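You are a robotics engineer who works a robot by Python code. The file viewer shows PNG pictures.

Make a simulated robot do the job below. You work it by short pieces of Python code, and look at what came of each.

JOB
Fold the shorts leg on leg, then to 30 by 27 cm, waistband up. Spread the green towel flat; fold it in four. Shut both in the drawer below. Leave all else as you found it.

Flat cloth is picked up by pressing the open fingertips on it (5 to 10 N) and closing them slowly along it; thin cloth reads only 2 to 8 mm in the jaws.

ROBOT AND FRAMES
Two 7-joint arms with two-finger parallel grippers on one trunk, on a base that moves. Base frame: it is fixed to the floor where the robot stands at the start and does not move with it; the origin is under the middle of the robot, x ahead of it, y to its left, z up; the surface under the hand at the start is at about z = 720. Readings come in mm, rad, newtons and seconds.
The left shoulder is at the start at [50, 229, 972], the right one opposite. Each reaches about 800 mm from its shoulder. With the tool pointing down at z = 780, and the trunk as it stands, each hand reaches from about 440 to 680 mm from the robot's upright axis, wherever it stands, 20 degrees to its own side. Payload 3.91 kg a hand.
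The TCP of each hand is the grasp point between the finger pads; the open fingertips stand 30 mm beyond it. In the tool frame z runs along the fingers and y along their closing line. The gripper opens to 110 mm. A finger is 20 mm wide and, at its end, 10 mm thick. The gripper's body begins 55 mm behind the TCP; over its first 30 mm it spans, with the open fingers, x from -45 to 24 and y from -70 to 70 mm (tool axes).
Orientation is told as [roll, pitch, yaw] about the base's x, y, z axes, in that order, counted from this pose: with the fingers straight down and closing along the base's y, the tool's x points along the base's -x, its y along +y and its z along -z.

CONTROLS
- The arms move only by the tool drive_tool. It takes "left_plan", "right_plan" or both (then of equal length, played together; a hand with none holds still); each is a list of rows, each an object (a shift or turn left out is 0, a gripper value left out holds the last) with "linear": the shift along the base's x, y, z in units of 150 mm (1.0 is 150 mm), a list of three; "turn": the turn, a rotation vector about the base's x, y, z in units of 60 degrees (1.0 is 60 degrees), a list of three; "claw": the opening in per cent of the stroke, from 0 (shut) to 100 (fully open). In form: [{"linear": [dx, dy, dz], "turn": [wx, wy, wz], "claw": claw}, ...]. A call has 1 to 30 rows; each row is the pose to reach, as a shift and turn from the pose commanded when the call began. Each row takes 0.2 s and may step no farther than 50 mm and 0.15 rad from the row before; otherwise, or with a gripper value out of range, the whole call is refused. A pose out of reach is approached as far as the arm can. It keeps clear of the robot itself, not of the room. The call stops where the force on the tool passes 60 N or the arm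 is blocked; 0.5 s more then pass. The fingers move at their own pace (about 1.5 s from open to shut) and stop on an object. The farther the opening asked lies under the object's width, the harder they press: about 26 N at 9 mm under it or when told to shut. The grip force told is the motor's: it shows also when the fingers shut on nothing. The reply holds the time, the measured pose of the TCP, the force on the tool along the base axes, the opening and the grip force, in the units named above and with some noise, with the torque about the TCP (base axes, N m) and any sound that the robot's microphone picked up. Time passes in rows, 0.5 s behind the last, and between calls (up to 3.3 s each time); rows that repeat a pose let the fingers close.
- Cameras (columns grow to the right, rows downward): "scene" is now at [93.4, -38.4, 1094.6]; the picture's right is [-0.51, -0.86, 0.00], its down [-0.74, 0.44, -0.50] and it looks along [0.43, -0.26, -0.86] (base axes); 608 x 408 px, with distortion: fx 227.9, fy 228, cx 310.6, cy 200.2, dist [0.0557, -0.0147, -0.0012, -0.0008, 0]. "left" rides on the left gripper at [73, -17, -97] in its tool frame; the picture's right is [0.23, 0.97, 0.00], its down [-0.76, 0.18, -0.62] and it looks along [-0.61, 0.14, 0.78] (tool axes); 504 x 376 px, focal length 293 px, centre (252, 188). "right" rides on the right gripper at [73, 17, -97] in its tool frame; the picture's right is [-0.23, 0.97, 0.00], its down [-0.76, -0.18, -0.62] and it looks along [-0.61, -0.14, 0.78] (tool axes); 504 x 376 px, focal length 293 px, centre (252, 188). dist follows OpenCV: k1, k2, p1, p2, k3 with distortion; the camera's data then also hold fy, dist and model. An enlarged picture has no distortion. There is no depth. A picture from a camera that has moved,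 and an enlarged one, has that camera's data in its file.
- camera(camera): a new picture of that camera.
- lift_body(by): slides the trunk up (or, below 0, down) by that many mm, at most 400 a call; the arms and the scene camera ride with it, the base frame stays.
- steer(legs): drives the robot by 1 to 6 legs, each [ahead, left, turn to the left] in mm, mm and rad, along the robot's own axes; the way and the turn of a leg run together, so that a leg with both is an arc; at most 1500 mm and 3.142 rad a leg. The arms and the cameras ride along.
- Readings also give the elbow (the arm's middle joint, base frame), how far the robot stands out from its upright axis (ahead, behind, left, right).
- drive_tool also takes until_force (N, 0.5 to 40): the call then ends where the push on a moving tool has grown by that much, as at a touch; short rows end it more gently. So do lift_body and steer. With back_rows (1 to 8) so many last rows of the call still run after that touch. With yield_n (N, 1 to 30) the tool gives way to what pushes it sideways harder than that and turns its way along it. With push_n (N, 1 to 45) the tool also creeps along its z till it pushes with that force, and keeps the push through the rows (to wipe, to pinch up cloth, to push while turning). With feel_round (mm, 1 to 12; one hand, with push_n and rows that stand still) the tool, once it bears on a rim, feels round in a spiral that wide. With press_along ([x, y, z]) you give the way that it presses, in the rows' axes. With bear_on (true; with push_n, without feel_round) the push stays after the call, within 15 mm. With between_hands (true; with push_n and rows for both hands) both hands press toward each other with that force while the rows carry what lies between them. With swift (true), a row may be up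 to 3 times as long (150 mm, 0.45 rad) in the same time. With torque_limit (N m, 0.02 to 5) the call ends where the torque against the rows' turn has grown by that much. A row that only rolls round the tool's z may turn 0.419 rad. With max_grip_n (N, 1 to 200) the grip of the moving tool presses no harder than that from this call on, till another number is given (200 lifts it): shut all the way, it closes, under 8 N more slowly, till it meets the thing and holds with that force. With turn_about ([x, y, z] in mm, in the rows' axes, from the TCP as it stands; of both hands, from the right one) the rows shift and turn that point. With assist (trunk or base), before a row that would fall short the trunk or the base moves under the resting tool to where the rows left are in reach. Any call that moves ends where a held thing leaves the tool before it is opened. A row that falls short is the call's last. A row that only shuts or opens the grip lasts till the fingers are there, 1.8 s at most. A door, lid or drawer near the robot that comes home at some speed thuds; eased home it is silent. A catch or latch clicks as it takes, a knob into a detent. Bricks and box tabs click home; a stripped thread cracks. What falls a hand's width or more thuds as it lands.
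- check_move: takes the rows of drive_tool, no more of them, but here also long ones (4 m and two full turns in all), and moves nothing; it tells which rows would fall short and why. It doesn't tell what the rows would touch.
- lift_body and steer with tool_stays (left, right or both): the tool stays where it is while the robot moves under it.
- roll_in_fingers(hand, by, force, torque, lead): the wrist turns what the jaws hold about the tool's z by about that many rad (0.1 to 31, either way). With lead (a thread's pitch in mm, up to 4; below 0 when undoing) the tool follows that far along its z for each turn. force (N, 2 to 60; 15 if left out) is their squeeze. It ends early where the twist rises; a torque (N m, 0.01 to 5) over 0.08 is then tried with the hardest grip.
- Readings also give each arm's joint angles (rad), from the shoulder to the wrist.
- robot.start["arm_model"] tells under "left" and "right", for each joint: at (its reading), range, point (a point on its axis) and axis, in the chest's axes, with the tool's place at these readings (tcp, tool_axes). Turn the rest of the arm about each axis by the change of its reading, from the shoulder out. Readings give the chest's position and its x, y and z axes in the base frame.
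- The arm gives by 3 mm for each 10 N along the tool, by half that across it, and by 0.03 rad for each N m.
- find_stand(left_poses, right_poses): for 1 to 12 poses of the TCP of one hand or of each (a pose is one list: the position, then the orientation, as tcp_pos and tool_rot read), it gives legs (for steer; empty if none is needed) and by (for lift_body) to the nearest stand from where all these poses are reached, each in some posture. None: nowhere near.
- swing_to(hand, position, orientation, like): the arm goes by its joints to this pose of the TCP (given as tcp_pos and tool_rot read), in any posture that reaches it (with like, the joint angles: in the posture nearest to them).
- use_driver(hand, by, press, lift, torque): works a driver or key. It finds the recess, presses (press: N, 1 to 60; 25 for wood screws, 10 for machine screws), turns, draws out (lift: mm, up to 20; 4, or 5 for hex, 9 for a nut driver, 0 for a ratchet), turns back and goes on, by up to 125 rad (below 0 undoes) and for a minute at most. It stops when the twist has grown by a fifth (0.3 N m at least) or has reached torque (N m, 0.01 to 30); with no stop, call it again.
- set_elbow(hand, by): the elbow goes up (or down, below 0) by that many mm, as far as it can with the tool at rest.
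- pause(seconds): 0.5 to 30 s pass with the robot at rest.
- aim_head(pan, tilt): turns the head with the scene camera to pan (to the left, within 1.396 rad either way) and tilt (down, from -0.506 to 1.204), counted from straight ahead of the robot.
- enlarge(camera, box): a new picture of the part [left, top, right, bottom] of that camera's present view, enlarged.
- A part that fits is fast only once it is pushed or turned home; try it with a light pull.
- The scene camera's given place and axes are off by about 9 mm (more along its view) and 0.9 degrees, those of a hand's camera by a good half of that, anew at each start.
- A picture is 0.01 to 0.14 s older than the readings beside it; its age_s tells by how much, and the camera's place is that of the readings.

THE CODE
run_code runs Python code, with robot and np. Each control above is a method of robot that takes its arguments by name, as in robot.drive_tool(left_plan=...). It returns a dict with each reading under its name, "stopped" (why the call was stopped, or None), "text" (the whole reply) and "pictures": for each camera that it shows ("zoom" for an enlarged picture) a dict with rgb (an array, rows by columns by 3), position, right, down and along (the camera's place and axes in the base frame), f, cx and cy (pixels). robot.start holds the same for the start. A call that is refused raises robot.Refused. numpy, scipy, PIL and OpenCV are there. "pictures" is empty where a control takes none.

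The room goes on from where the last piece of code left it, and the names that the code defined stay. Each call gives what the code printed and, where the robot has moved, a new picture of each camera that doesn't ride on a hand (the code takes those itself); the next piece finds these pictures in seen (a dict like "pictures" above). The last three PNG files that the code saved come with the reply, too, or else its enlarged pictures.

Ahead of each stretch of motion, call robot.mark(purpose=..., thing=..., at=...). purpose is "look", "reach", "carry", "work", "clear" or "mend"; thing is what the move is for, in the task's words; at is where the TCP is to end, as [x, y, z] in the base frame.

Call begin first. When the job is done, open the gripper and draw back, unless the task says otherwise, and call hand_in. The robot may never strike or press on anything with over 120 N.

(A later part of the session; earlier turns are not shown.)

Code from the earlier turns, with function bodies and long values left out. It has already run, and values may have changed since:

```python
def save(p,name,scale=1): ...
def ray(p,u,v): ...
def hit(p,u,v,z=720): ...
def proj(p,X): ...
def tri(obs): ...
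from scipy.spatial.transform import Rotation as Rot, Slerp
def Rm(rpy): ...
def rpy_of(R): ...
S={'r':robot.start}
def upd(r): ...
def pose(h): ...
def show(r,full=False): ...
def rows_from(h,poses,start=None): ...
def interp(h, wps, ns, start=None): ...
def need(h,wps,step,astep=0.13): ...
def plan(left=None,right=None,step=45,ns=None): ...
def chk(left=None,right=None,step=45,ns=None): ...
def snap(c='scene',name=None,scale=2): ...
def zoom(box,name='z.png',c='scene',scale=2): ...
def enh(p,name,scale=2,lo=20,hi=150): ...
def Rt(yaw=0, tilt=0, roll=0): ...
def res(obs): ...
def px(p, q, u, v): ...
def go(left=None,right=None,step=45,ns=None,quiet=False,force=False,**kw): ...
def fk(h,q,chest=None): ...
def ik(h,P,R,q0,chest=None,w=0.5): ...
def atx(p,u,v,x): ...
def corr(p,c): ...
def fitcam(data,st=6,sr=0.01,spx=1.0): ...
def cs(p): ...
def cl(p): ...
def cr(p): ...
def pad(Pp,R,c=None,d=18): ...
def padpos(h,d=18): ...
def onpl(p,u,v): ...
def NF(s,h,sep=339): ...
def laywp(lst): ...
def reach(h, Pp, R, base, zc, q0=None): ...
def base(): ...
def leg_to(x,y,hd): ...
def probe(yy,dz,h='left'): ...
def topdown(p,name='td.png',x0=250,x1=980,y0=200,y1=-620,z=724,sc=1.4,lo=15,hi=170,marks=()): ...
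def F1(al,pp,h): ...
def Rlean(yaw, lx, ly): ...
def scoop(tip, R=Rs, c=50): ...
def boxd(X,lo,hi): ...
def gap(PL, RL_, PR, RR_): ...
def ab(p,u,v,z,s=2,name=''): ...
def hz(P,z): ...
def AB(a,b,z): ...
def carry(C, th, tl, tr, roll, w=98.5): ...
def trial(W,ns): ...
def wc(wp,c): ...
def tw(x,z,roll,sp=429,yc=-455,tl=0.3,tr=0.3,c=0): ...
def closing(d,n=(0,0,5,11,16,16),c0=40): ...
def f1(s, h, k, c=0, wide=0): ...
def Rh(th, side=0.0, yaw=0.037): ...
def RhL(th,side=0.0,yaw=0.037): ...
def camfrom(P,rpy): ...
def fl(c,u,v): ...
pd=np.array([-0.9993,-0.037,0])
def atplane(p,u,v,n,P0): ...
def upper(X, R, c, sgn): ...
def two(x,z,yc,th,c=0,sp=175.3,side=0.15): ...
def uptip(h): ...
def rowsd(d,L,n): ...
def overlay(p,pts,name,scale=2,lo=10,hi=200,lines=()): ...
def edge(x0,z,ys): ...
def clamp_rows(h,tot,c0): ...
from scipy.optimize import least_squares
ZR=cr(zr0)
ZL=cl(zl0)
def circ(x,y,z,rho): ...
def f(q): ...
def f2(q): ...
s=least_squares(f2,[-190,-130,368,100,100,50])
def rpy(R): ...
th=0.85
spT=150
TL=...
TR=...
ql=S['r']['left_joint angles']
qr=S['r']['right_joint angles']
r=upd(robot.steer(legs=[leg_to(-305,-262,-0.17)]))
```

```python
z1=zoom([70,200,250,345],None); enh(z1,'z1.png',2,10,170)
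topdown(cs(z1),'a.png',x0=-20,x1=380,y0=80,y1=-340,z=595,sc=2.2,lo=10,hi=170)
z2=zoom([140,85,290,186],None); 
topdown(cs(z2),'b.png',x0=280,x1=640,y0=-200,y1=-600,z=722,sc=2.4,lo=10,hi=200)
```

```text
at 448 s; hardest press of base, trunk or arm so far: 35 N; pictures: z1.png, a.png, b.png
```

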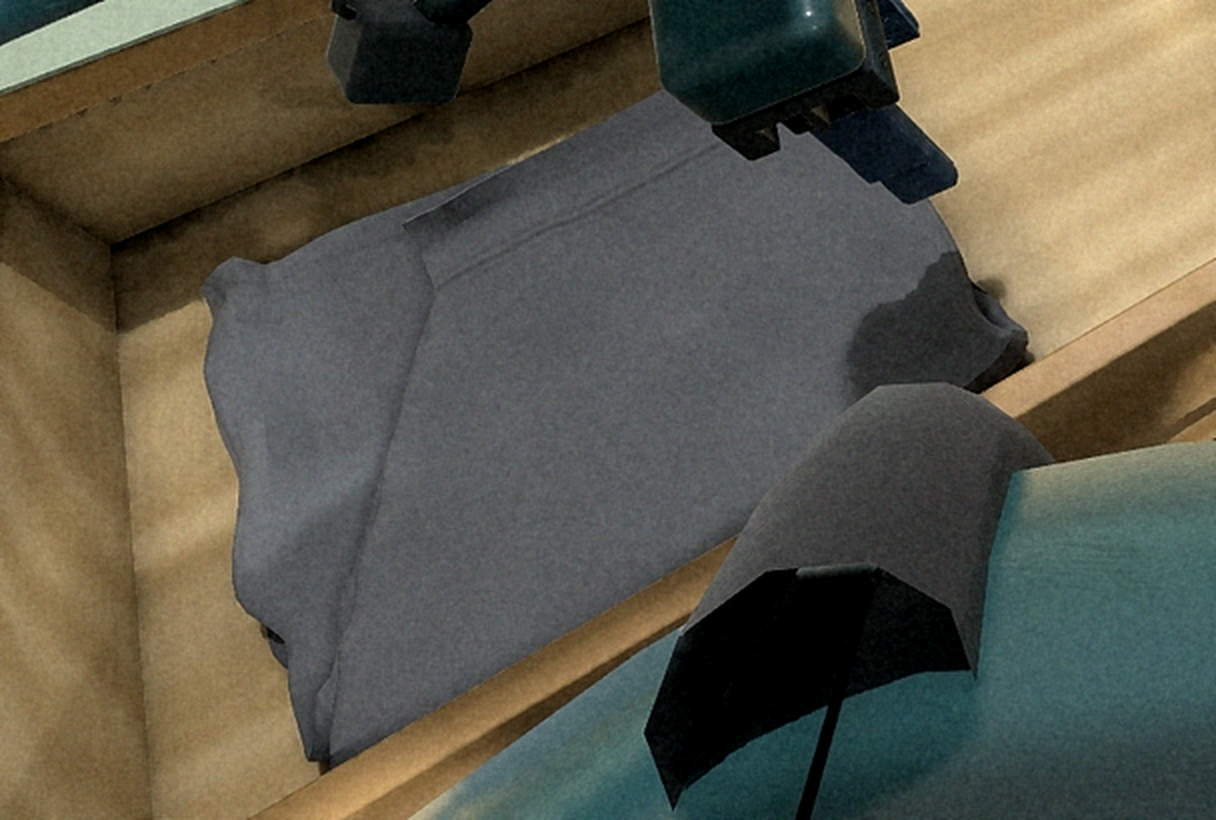

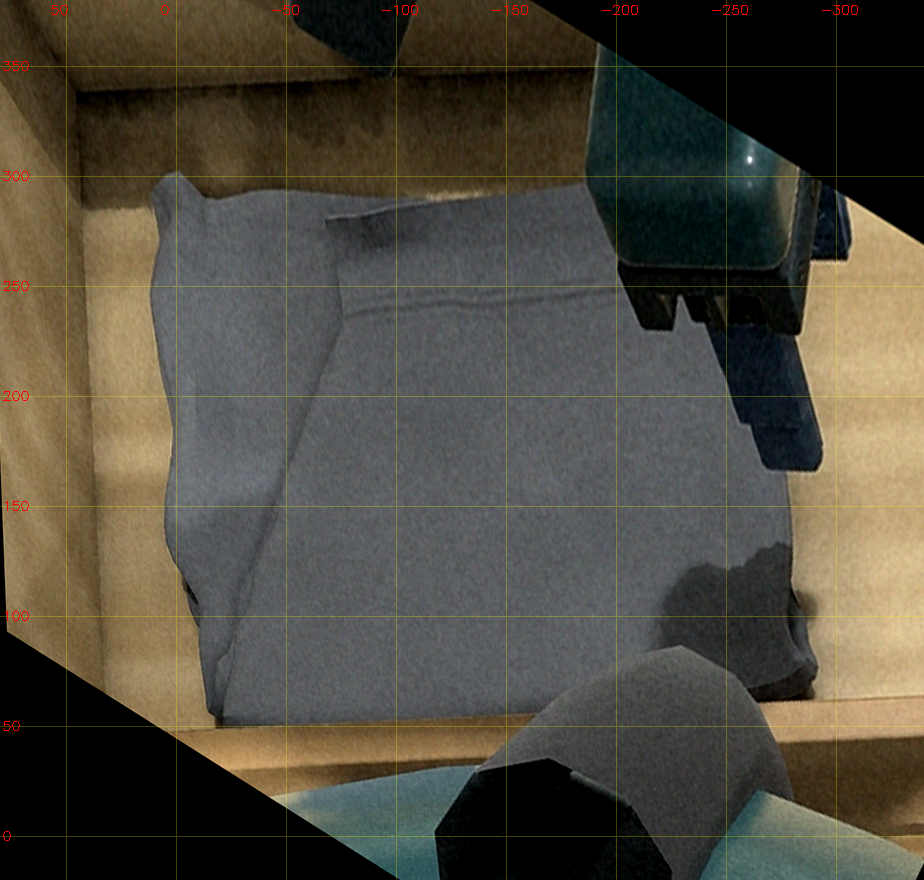

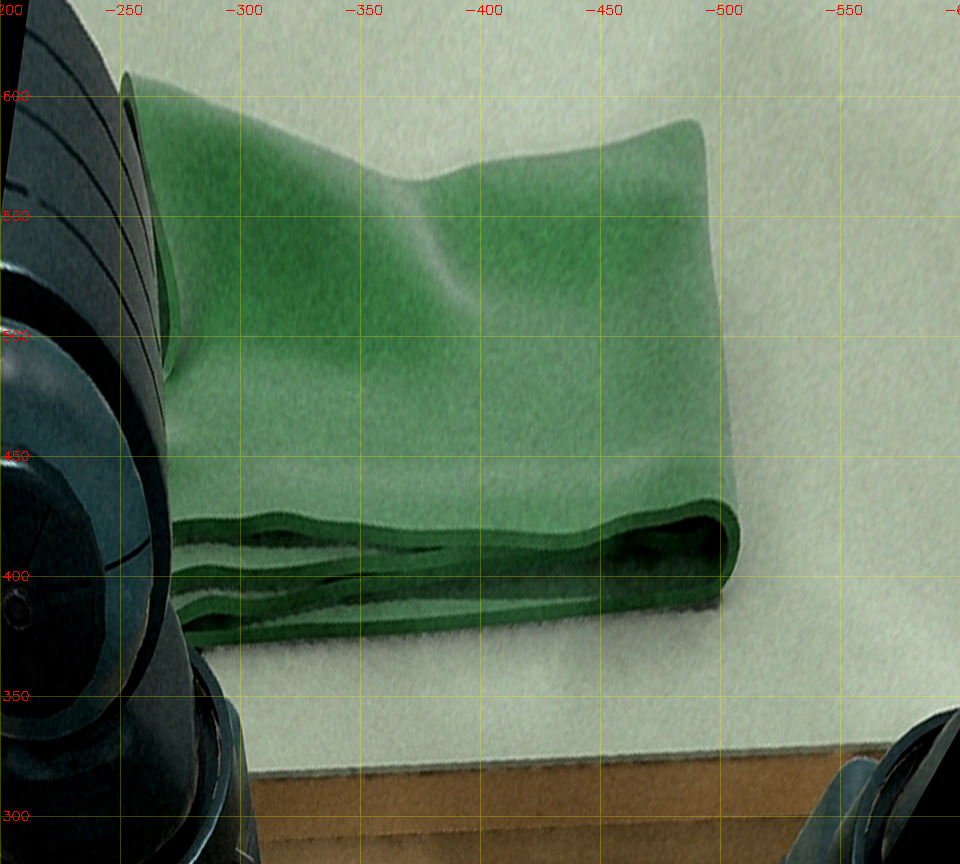

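```python
YL,YR=-303,-452
def U(xl,xr,z,th,c,dy=0): 
    return upper([xl,YL+dy,z],RhL(th,0.15),c,1),upper([xr,YR+dy,z],Rh(th,0.15),c,-1)
spT=149
SEQ=[U(250,250,762,0.55,82),U(345,350,772,0.85,100),U(400,404,760,0.85,100),U(423,427,731,0.85,100),U(383,388,731,1.17,100),U(348,354,731,1.4,100),U(348,354,731,1.4,42),U(319,325,731,1.4,42),U(319,325,731,1.4,0),
     two(300,800,-385,1.0,0,spT),two(280,830,-420,0.6,0,spT),two(285,760,-455,0.5,0,spT),two(295,715,-455,0.5,0,spT),two(190,620,-458,0.5,0,spT),two(140,720,-458,0.4,50,spT)]
t=robot.check_move(**plan([w[0] for w in SEQ],[w[1] for w in SEQ],45,[2]*len(SEQ)))['text']; print(t)
for w in SEQ: print(w[0][0].round(0),w[1][0].round(0),gap(w[0][0],w[0][1],w[1][0],w[1][1]))
```

```text
every row is in reach
[ 196. -301.  764.] [ 196. -458.  764.] [array([209., 220., 213., 198.]), array([210., 220., 214., 199.])]
[ 286. -301.  750.] [ 292. -459.  750.] [array([210., 220., 213., 199.]), array([210., 220., 213., 199.])]
[ 341. -301.  738.] [ 346. -459.  738.] [array([210., 220., 213., 198.]), array([210., 220., 213., 199.])]
[ 364. -301.  709.] [ 369. -459.  709.] [array([210., 220., 213., 198.]), array([210., 220., 213., 199.])]
[ 334. -300.  692.] [ 339. -458.  692.] [array([210., 220., 213., 199.]), array([210., 220., 213., 199.])]
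[ 309. -300.  682.] [ 316. -458.  682.] [array([210., 220., 213., 199.]), array([210., 220., 213., 199.])]
[ 315. -300.  713.] [ 321. -458.  713.] [array([210., 220., 213., 199.]), array([210., 220., 213., 199.])]
[ 286. -300.  713.] [ 292. -458.  713.] [array([210., 220., 213., 199.]), array([210., 220., 213., 199.])]
[ 290. -300.  736.] [ 296. -458.  736.] [array([210., 220., 213., 199.]), array([210., 220., 213., 199.])]
[ 272. -307.  816.] [ 278. -465.  816.] [array([210., 220., 213., 199.]), array([210., 220., 213., 199.])]
[ 260. -342.  854.] [ 266. -500.  854.] [array([210., 220., 213., 199.]), array([210., 220., 213., 199.])]
[ 268. -377.  786.] [ 274. -534.  786.] [array([210., 220., 213., 199.]), array([210., 220., 213., 199.])]
[ 278. -377.  741.] [ 284. -534.  741.] [array([210., 220., 213., 199.]), array([210., 220., 213., 199.])]
[ 173. -380.  646.] [ 179. -537.  646.] [array([210., 220., 213., 199.]), array([210., 220., 213., 199.])]
[ 126. -379.  747.] [ 131. -537.  747.] [array([210., 220., 213., 199.]), array([210., 220., 213., 199.])]
at 448 s; hardest press of base, trunk or arm so far: 35 N; pictures: scene
```

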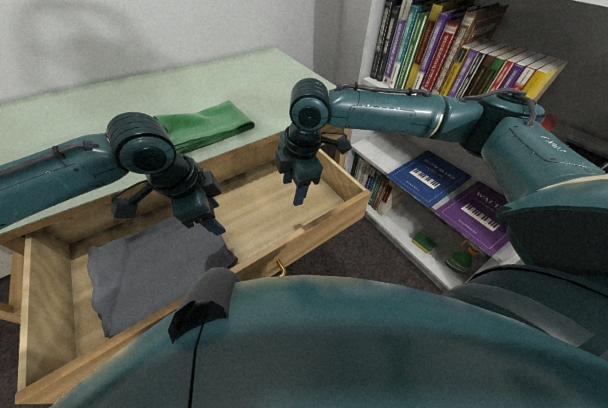

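```python
am=robot.start['arm_model']['right']
try:
    print([ (np.linalg.norm(np.array(j['point'])-np.array(am['tcp'])).round(0)) for j in am['joints']])
except Exception as e: print(e, list(am.keys()) if hasattr(am,'keys') else am)
robot.mark(purpose='reach',thing='green towel',at=[320,-301,745])
W=[U(250,240,764,0.55,100),U(335,340,774,0.85,100),U(378,382,769,0.85,100)]
r=go(left=[w[0] for w in W],right=[w[1] for w in W],ns=[4,3,2])
print(r['stopped'],uptip('left'),uptip('right'))
pl=snap('left'); pr=snap('right')
enh(pl,'l.png',2,10,200); enh(pr,'r.png',2,10,200)
z=zoom([120,70,320,204],None); enh(z,'z.png',2,10,200)
```

```text
'joints' ['at', 'range', 'point', 'axis', 'slides', 'tcp', 'tool_axes']
t 450.3 stopped: None
  left [ 319.6 -301.2  747.5] [ 0.859 -0.098 -1.648] F [0.2, 0.5, 0.2] open 110.1 g 0.1 elb [ 67.  -3. 920.]
  right [ 323.3 -459.   747.8] [-0.853 -0.101  1.723] F [0.3, 1.6, 0.0] open 110.1 g 0.1 elb [ -63. -665.  890.]
  base [-321.7, -268.2, -0.165] chest [-321.2, -268.6, 984.9]
  > left joints allow a turn about the tool's z of: [3.491, -4.189]
  > right joints allow a turn about the tool's z of: [4.887, -3.316]
  > hardest press of base, trunk or arm so far: 35 N
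  > stops so far: 3
None [ 378.26598211 -303.57068631  769.48146696] [ 381.75798337 -452.25026775  769.42424091]
at 450 s; hardest press of base, trunk or arm so far: 35 N; pictures: scene, l.png, r.png, z.png
```

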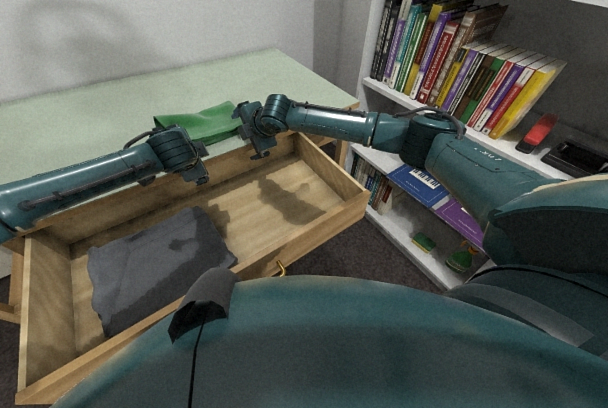

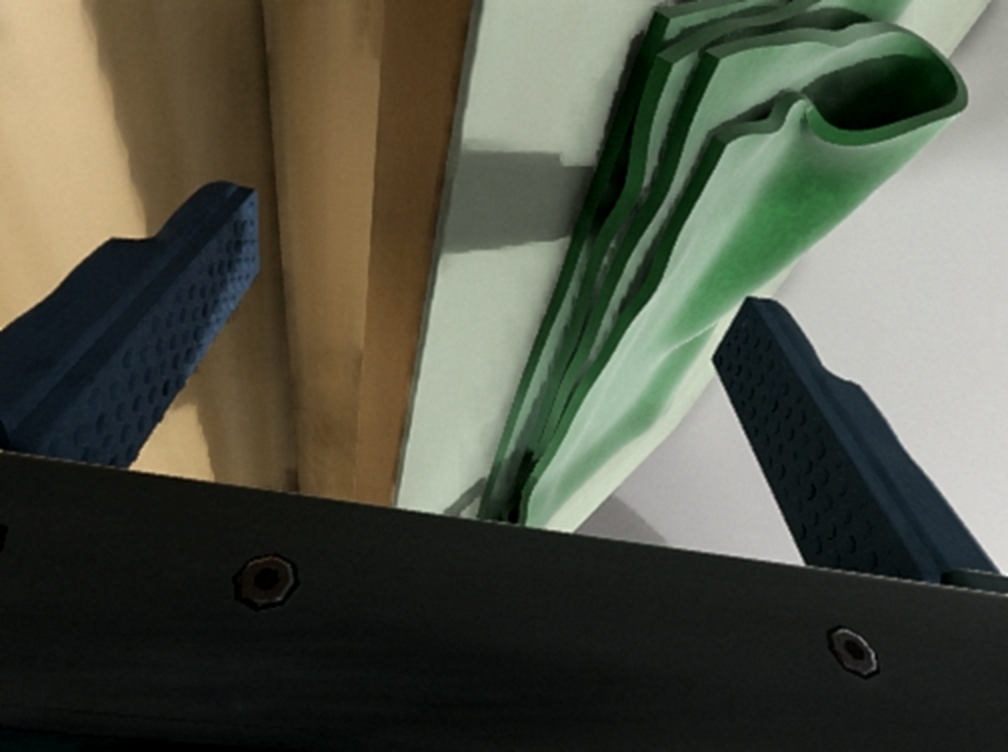

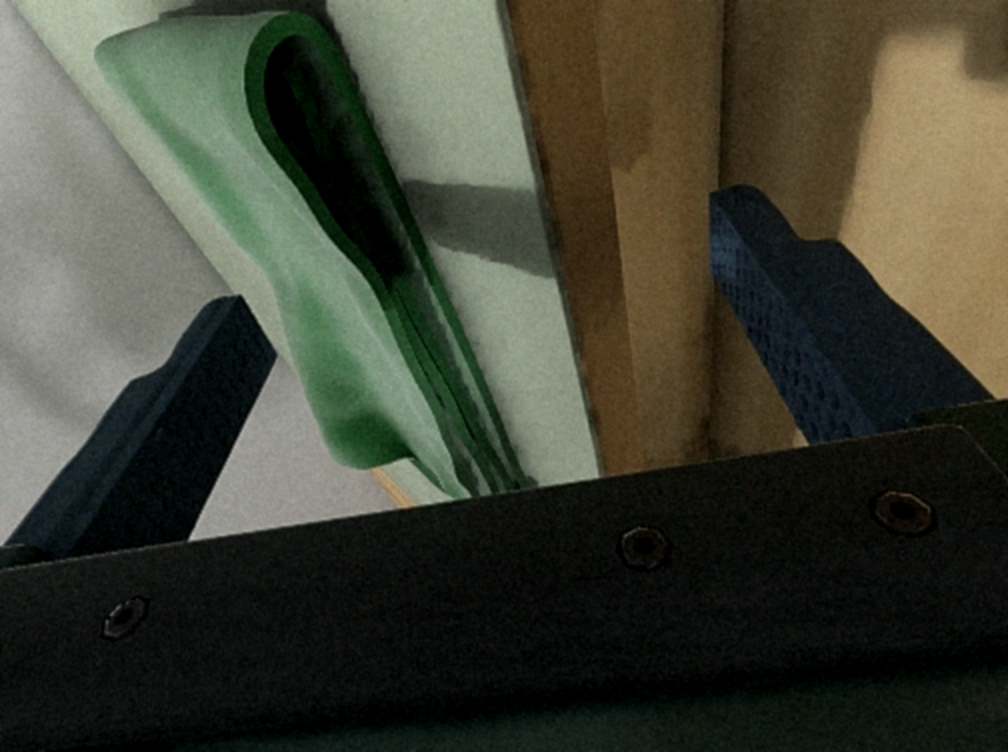

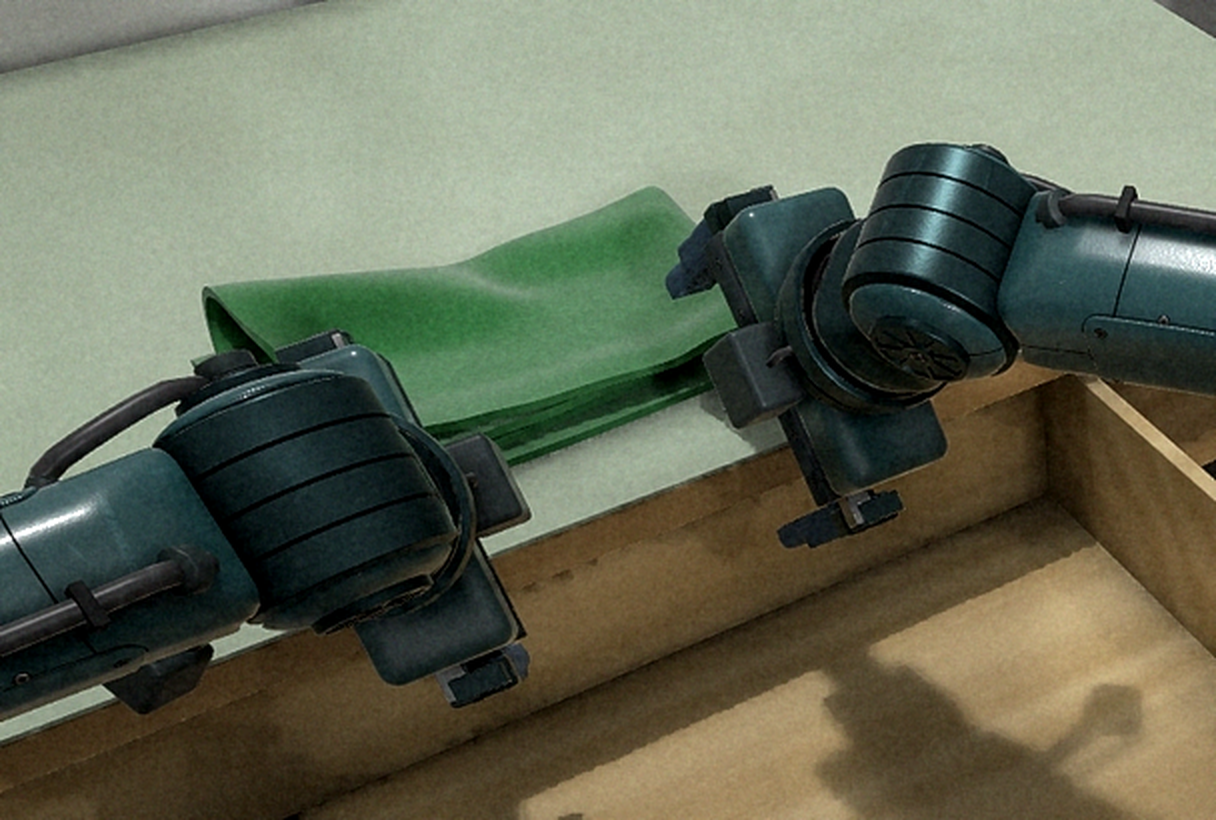

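```python
plc=cl(pl); prc=cr(pr); zc=cs(z); z2c=cs(z2)
print('edge L',[hit(plc,u/2,v/2,719.3).round(0) for u,v in [(480,0),(440,250),(400,500)]])
print('edge R',[hit(prc,u/2,v/2,719.3).round(0) for u,v in [(500,0),(556,270),(598,470)]])
print('bottom L',[hit(plc,u/2,v/2,721).round(0) for u,v in [(654,14),(590,190),(530,350),(480,510)]])
print('bottom R',[hit(prc,u/2,v/2,721).round(0) for u,v in [(345,60),(410,210),(470,360),(522,475)]])
for zz in (733,738,743):
    print(zz,'top L',[hit(plc,u/2,v/2,zz).round(0) for u,v in [(720,138),(690,215),(650,300),(590,385)]], 'top R',[hit(prc,u/2,v/2,zz).round(0) for u,v in [(370,290),(400,350),(440,420)]])
print('2nd,3rd',hit(plc,665/2,60/2,728).round(0),hit(plc,712/2,55/2,732).round(0))
pts=np.array(am['point']); print(np.linalg.norm(pts-np.array(am['tcp']),axis=1).round(0))
overlay(plc,[[423,-303,731],[423,-303,742]],'l.png',lines=[(edge(316,719.3,np.linspace(-230,-500,20)),(255,0,0)),(edge(316,697,np.linspace(-230,-500,20)),(255,128,0))])
overlay(prc,[[427,-452,731],[427,-452,742]],'r.png',lines=[(edge(316,719.3,np.linspace(-260,-530,20)),(255,0,0)),(edge(316,697,np.linspace(-260,-530,20)),(255,128,0))])
```

```text
edge L [array([ 324., -249.,  719.]), array([ 326., -294.,  719.]), array([ 332., -398.,  719.])]
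edge R [array([ 329., -511.,  719.]), array([ 327., -459.,  719.]), array([ 323., -379.,  719.])]
bottom L [array([ 374., -251.,  721.]), array([ 376., -291.,  721.]), array([ 378., -350.,  721.]), array([ 391., -465.,  721.])]
bottom R [array([ 383., -495.,  721.]), array([ 379., -457.,  721.]), array([ 377., -397.,  721.]), array([ 369., -328.,  721.])]
733 top L [array([ 413., -278.,  733.]), array([ 423., -304.,  733.]), array([ 429., -342.,  733.]), array([ 414., -378.,  733.])] top R [array([ 403., -425.,  733.]), array([ 403., -396.,  733.]), array([ 397., -357.,  733.])]
738 top L [array([ 397., -273.,  738.]), array([ 406., -297.,  738.]), array([ 412., -331.,  738.]), array([ 398., -364.,  738.])] top R [array([ 388., -437.,  738.]), array([ 388., -410.,  738.]), array([ 383., -375.,  738.])]
743 top L [array([ 382., -268.,  743.]), array([ 389., -289.,  743.]), array([ 395., -319.,  743.]), array([ 382., -349.,  743.])] top R [array([ 373., -448.,  743.]), array([ 373., -424.,  743.]), array([ 369., -393.,  743.])]
2nd,3rd [ 372. -257.  728.] [ 385. -255.  732.]
[344. 310. 303. 375. 298. 190. 135.]
at 450 s; hardest press of base, trunk or arm so far: 35 N; pictures: l.png, r.png
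```

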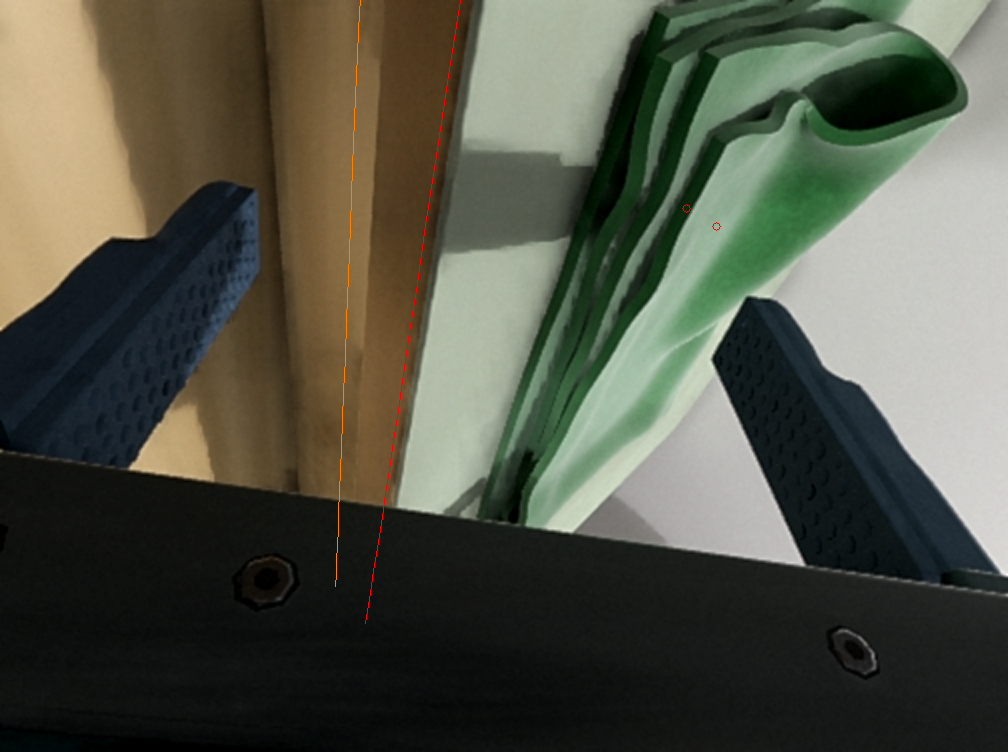

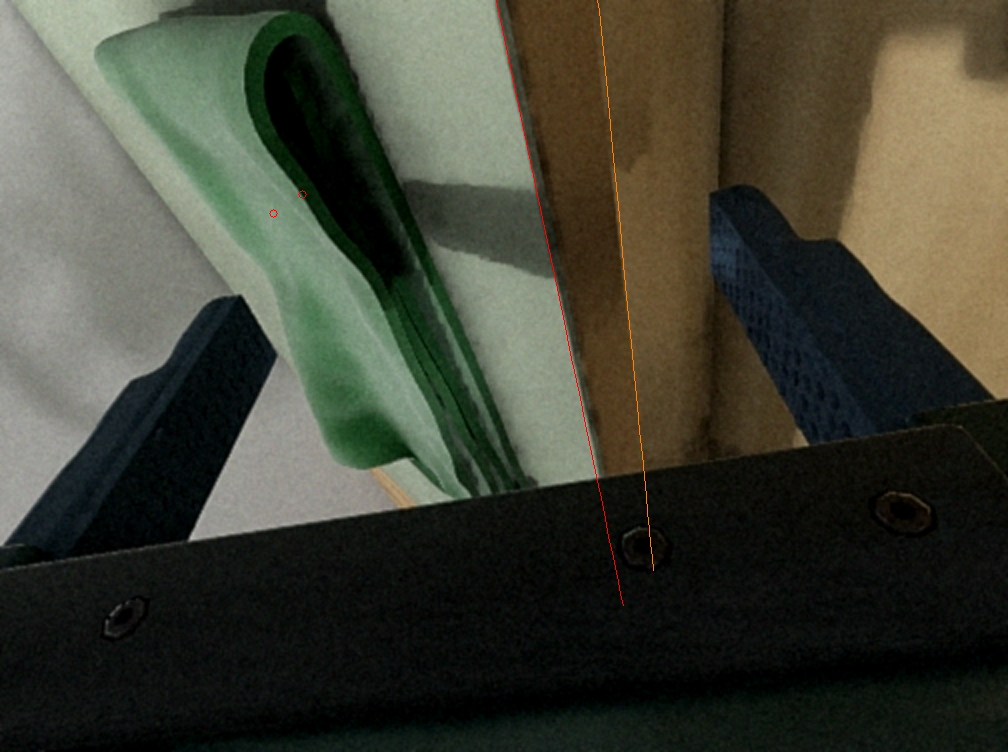

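```python
YL,YR=-305,-445
robot.mark(purpose='reach',thing='green towel',at=[368,-303,712])
W=[U(410,406,759,0.85,100),U(427,422,743,0.85,100)]
r=go(left=[w[0] for w in W],right=[w[1] for w in W],ns=[2,2])
print(r['stopped'],uptip('left'),uptip('right'))
if not r['stopped'] and max(np.linalg.norm(r['left_contact_force']),np.linalg.norm(r['right_contact_force']))<5:
    z0=[{'linear':[0,0,0]}]*4
    r=upd(robot.drive_tool(left_plan=z0,right_plan=z0,push_n=6,press_along=[0,0,-1])); show(r)
    print(r['stopped'],uptip('left'),uptip('right'))
pl=snap('left'); pr=snap('right')
enh(pl,'l.png',2,10,200); enh(pr,'r.png',2,10,200)
z=zoom([120,70,320,204],None); enh(z,'z.png',2,10,200)
```

```text
t 451.6 stopped: None
  left [ 367.4 -302.6  720.9] [ 0.859 -0.098 -1.648] F [0.2, 0.5, 0.2] open 110.1 g 0.1 elb [ 67. -32. 908.]
  right [ 363.  -451.2  721. ] [-0.859 -0.094  1.716] F [0.1, 1.3, 0.0] open 110.1 g 0.0 elb [ -42. -621.  883.]
  base [-321.7, -268.2, -0.165] chest [-321.4, -268.7, 985.0]
  > left joints allow a turn about the tool's z of: [3.316, -4.189]
  > right joints allow a turn about the tool's z of: [4.887, -2.967]
  > hardest press of base, trunk or arm so far: 35 N
  > stops so far: 3
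None [ 426.06598211 -304.97068631  742.88146696] [ 421.35659134 -444.76156207  742.98993552]
t 452.9 stopped: None
  left [ 367.8 -302.3  712.7] [ 0.855 -0.099 -1.646] F [0.3, 0.9, 2.1] open 110.1 g 0.0 elb [ 66. -33. 904.]
  right [ 363.3 -451.9  710.8] [-0.86  -0.094  1.714] F [0.3, 1.3, 1.0] open 110.1 g 0.1 elb [ -43. -619.  879.]
  base [-321.6, -268.2, -0.165] chest [-321.5, -268.6, 985.0]
  > left joints allow a turn about the tool's z of: [3.316, -4.189]
  > right joints allow a turn about the tool's z of: [4.887, -2.967]
  > hardest press of base, trunk or arm so far: 35 N
  > stops so far: 3
None [ 426.5581452  -304.5611829   734.44557254] [ 421.64824692 -445.58689429  732.84833956]
at 453 s; hardest press of base, trunk or arm so far: 35 N; pictures: scene, l.png, r.png, z.png
```

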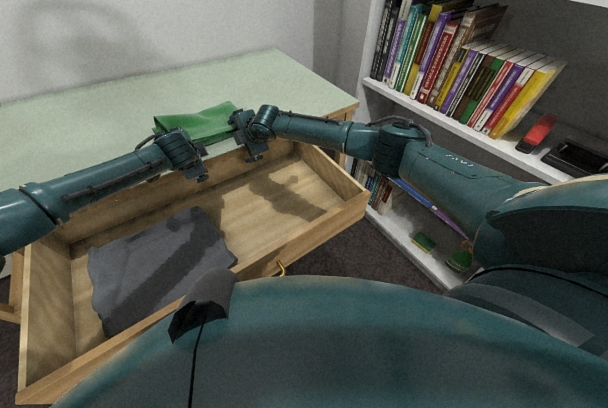

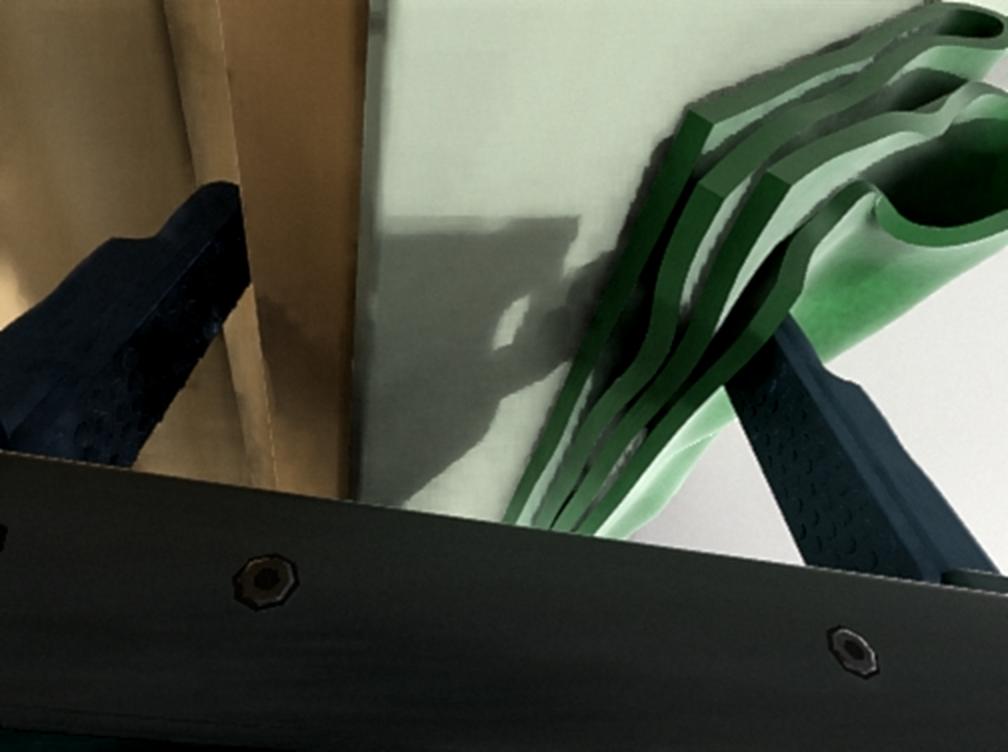

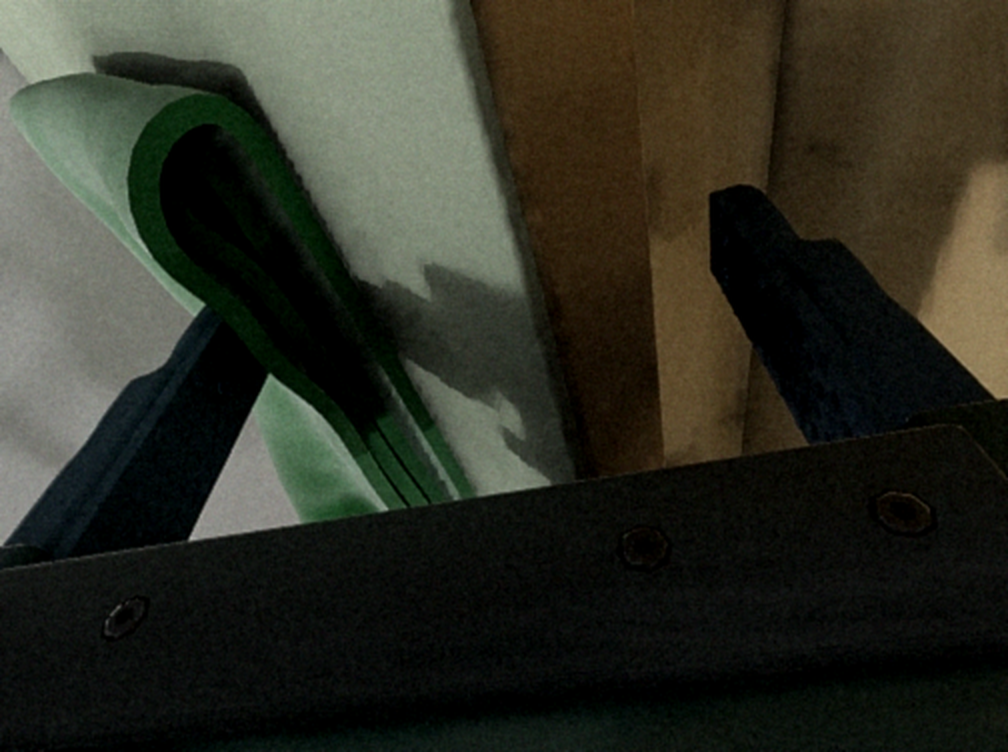

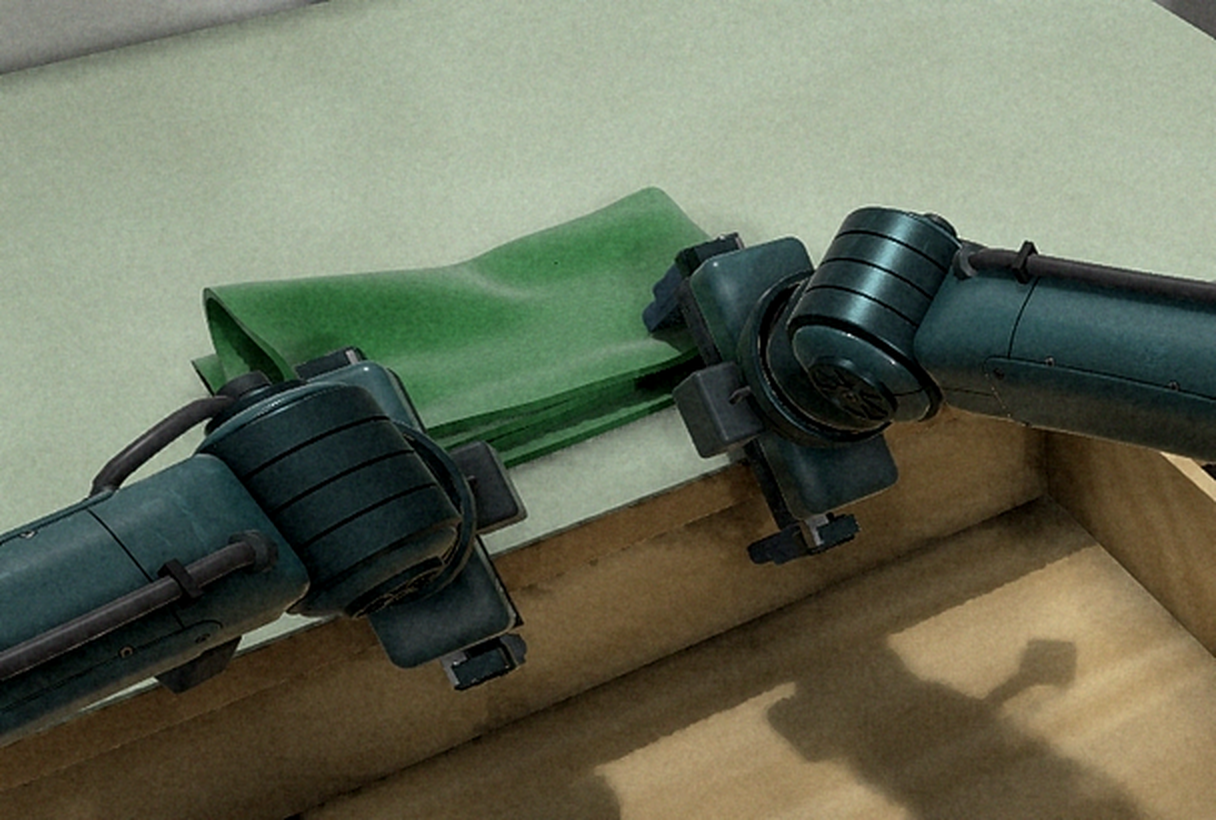

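```python
robot.mark(purpose='work',thing='green towel',at=[346,-303,705])
def dragrows(dxs,ths,c=None,still=0):
    # rows that move each upper fingertip by dx along pd while the hand pitches to th about that tip
    out={}
    for h,sg,Rf,k in (('left',1,RhL,0),('right',-1,Rh,1)):
        P0,R0=pose(h); X0=uptip(h); off=R0.T@(X0-P0); rows=[{'linear':[0,0,0]}]*still; rows=list(rows)
        for d,dth in zip(dxs,ths):
            dd=d[k] if np.ndim(d) else d
            rv=-dth*np.array([-np.sin(0.037),np.cos(0.037),0]); R=Rot.from_rotvec(rv).as_matrix()@R0
            P=X0+pd*dd-R@off
            rows.append({'linear':((P-P0)/150).tolist(),'turn':(rv/(np.pi/3)).tolist()})
        out[h+'_plan']=rows
    return out
pl_=dragrows([5,12,19,26],[0.02,0.06,0.11,0.16],still=3)
print(robot.check_move(**pl_)['text'])
r=upd(robot.drive_tool(**pl_,push_n=6,press_along=[0,0,-1])); show(r)
print(r['stopped'],uptip('left'),uptip('right'))
pl=snap('left'); pr=snap('right')
enh(pl,'l.png',2,10,200); enh(pr,'r.png',2,5,150)
z=zoom([120,70,320,204],None); enh(z,'z.png',2,10,200)
```

```text
every row is in reach
t 454.7 stopped: None
  left [ 346.7 -303.4  702.2] [ 1.021 -0.082 -1.66 ] F [1.4, 0.2, 3.4] open 110.1 g 0.1 elb [ 59. -22. 884.]
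  right [ 341.6 -452.   698.5] [-1.024 -0.073  1.733] F [1.5, 1.5, 2.8] open 110.1 g 0.1 elb [ -70. -641.  845.]
  base [-321.6, -268.2, -0.165] chest [-321.6, -268.6, 984.9]
  > left joints allow a turn about the tool's z of: [3.665, -4.189]
  > right joints allow a turn about the tool's z of: [3.84, -3.84]
  > hardest press of base, trunk or arm so far: 35 N
  > stops so far: 3
None [ 401.05534468 -305.6907705   733.35688327] [ 395.50732328 -445.50099347  729.84112173]
at 455 s; hardest press of base, trunk or arm so far: 35 N; pictures: scene, l.png, r.png, z.png
```

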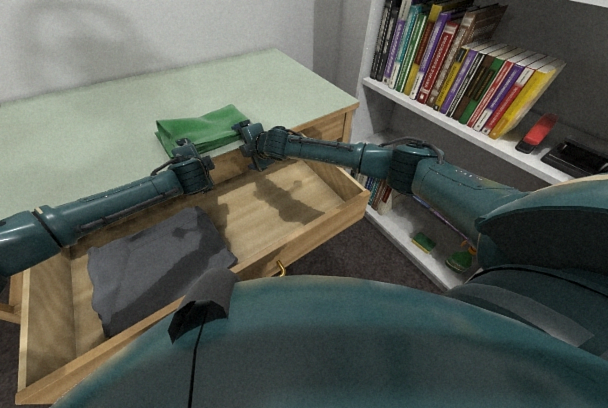

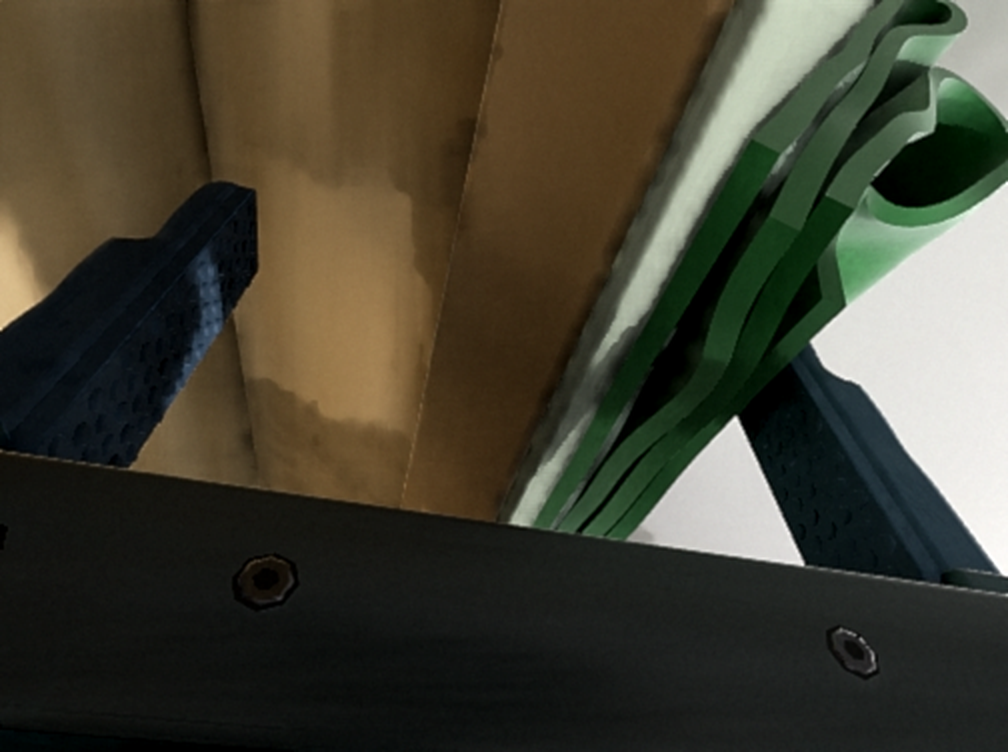

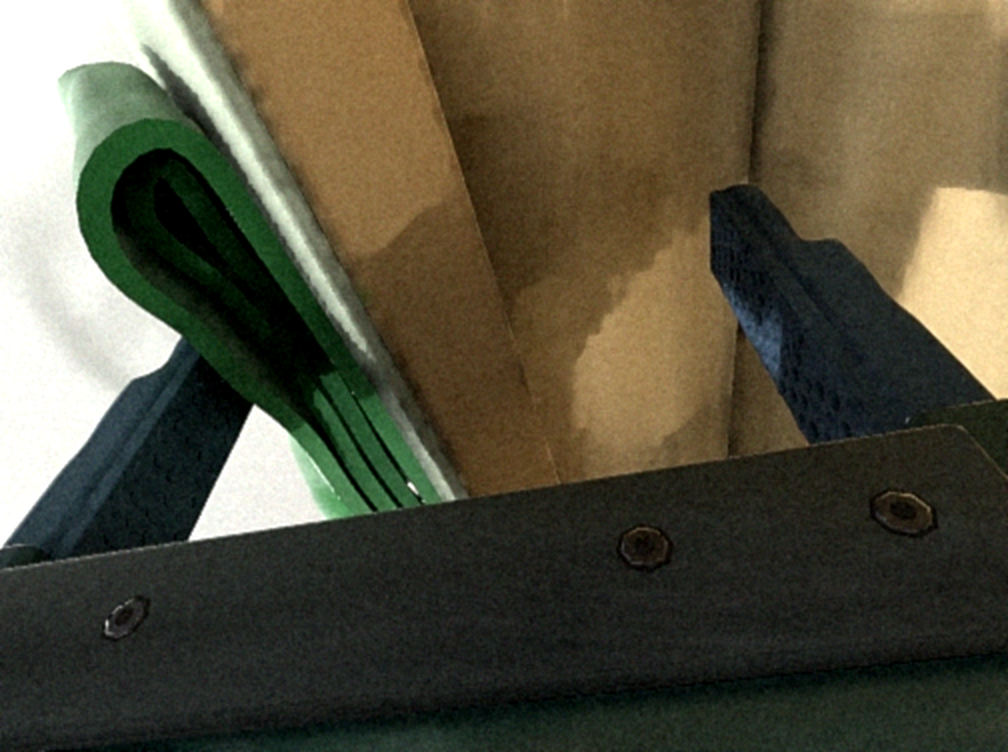

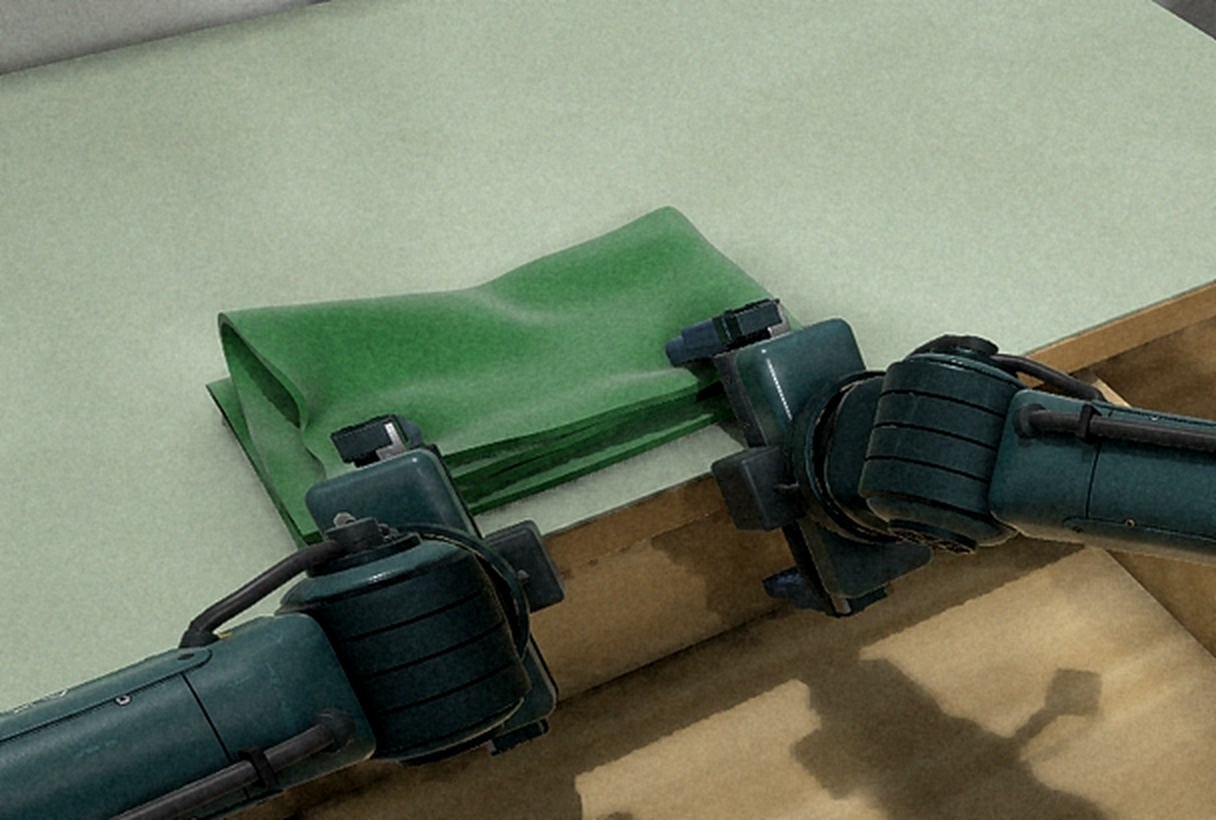

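```python
robot.mark(purpose='work',thing='green towel',at=[305,-304,690])
n=6
pl_=dragrows([(49*(i+1)/n,46*(i+1)/n) for i in range(n)],[0.24*(i+1)/n for i in range(n)])
print(robot.check_move(**pl_)['text'])
r=upd(robot.drive_tool(**pl_,push_n=5,press_along=[0,0,-1])); show(r)
print(r['stopped'],uptip('left'),uptip('right'))
pl=snap('left'); pr=snap('right')
enh(pl,'l.png',2,10,200); enh(pr,'r.png',2,5,170)
z=zoom([120,90,360,251],None); enh(z,'z.png',2,10,200)
```

```text
every row is in reach
t 456.4 stopped: None
  left [ 306.1 -305.1  690.6] [ 1.251 -0.047 -1.675] F [1.5, -0.1, 2.7] open 110.1 g 0.1 elb [ 46. -13. 854.]
  right [ 305.1 -453.   687.3] [-1.26  -0.044  1.745] F [1.3, 2.6, 2.6] open 110.1 g 0.1 elb [-125. -646.  781.]
  base [-321.6, -268.2, -0.165] chest [-321.5, -268.6, 985.0]
  > left joints allow a turn about the tool's z of: [3.84, -3.665]
  > right joints allow a turn about the tool's z of: [2.618, -4.014]
  > hardest press of base, trunk or arm so far: 35 N
  > stops so far: 3
None [ 351.84617284 -307.86111141  733.38044453] [ 350.14046565 -447.0045289   730.49621836]
at 456 s; hardest press of base, trunk or arm so far: 35 N; pictures: scene, l.png, r.png, z.png
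```

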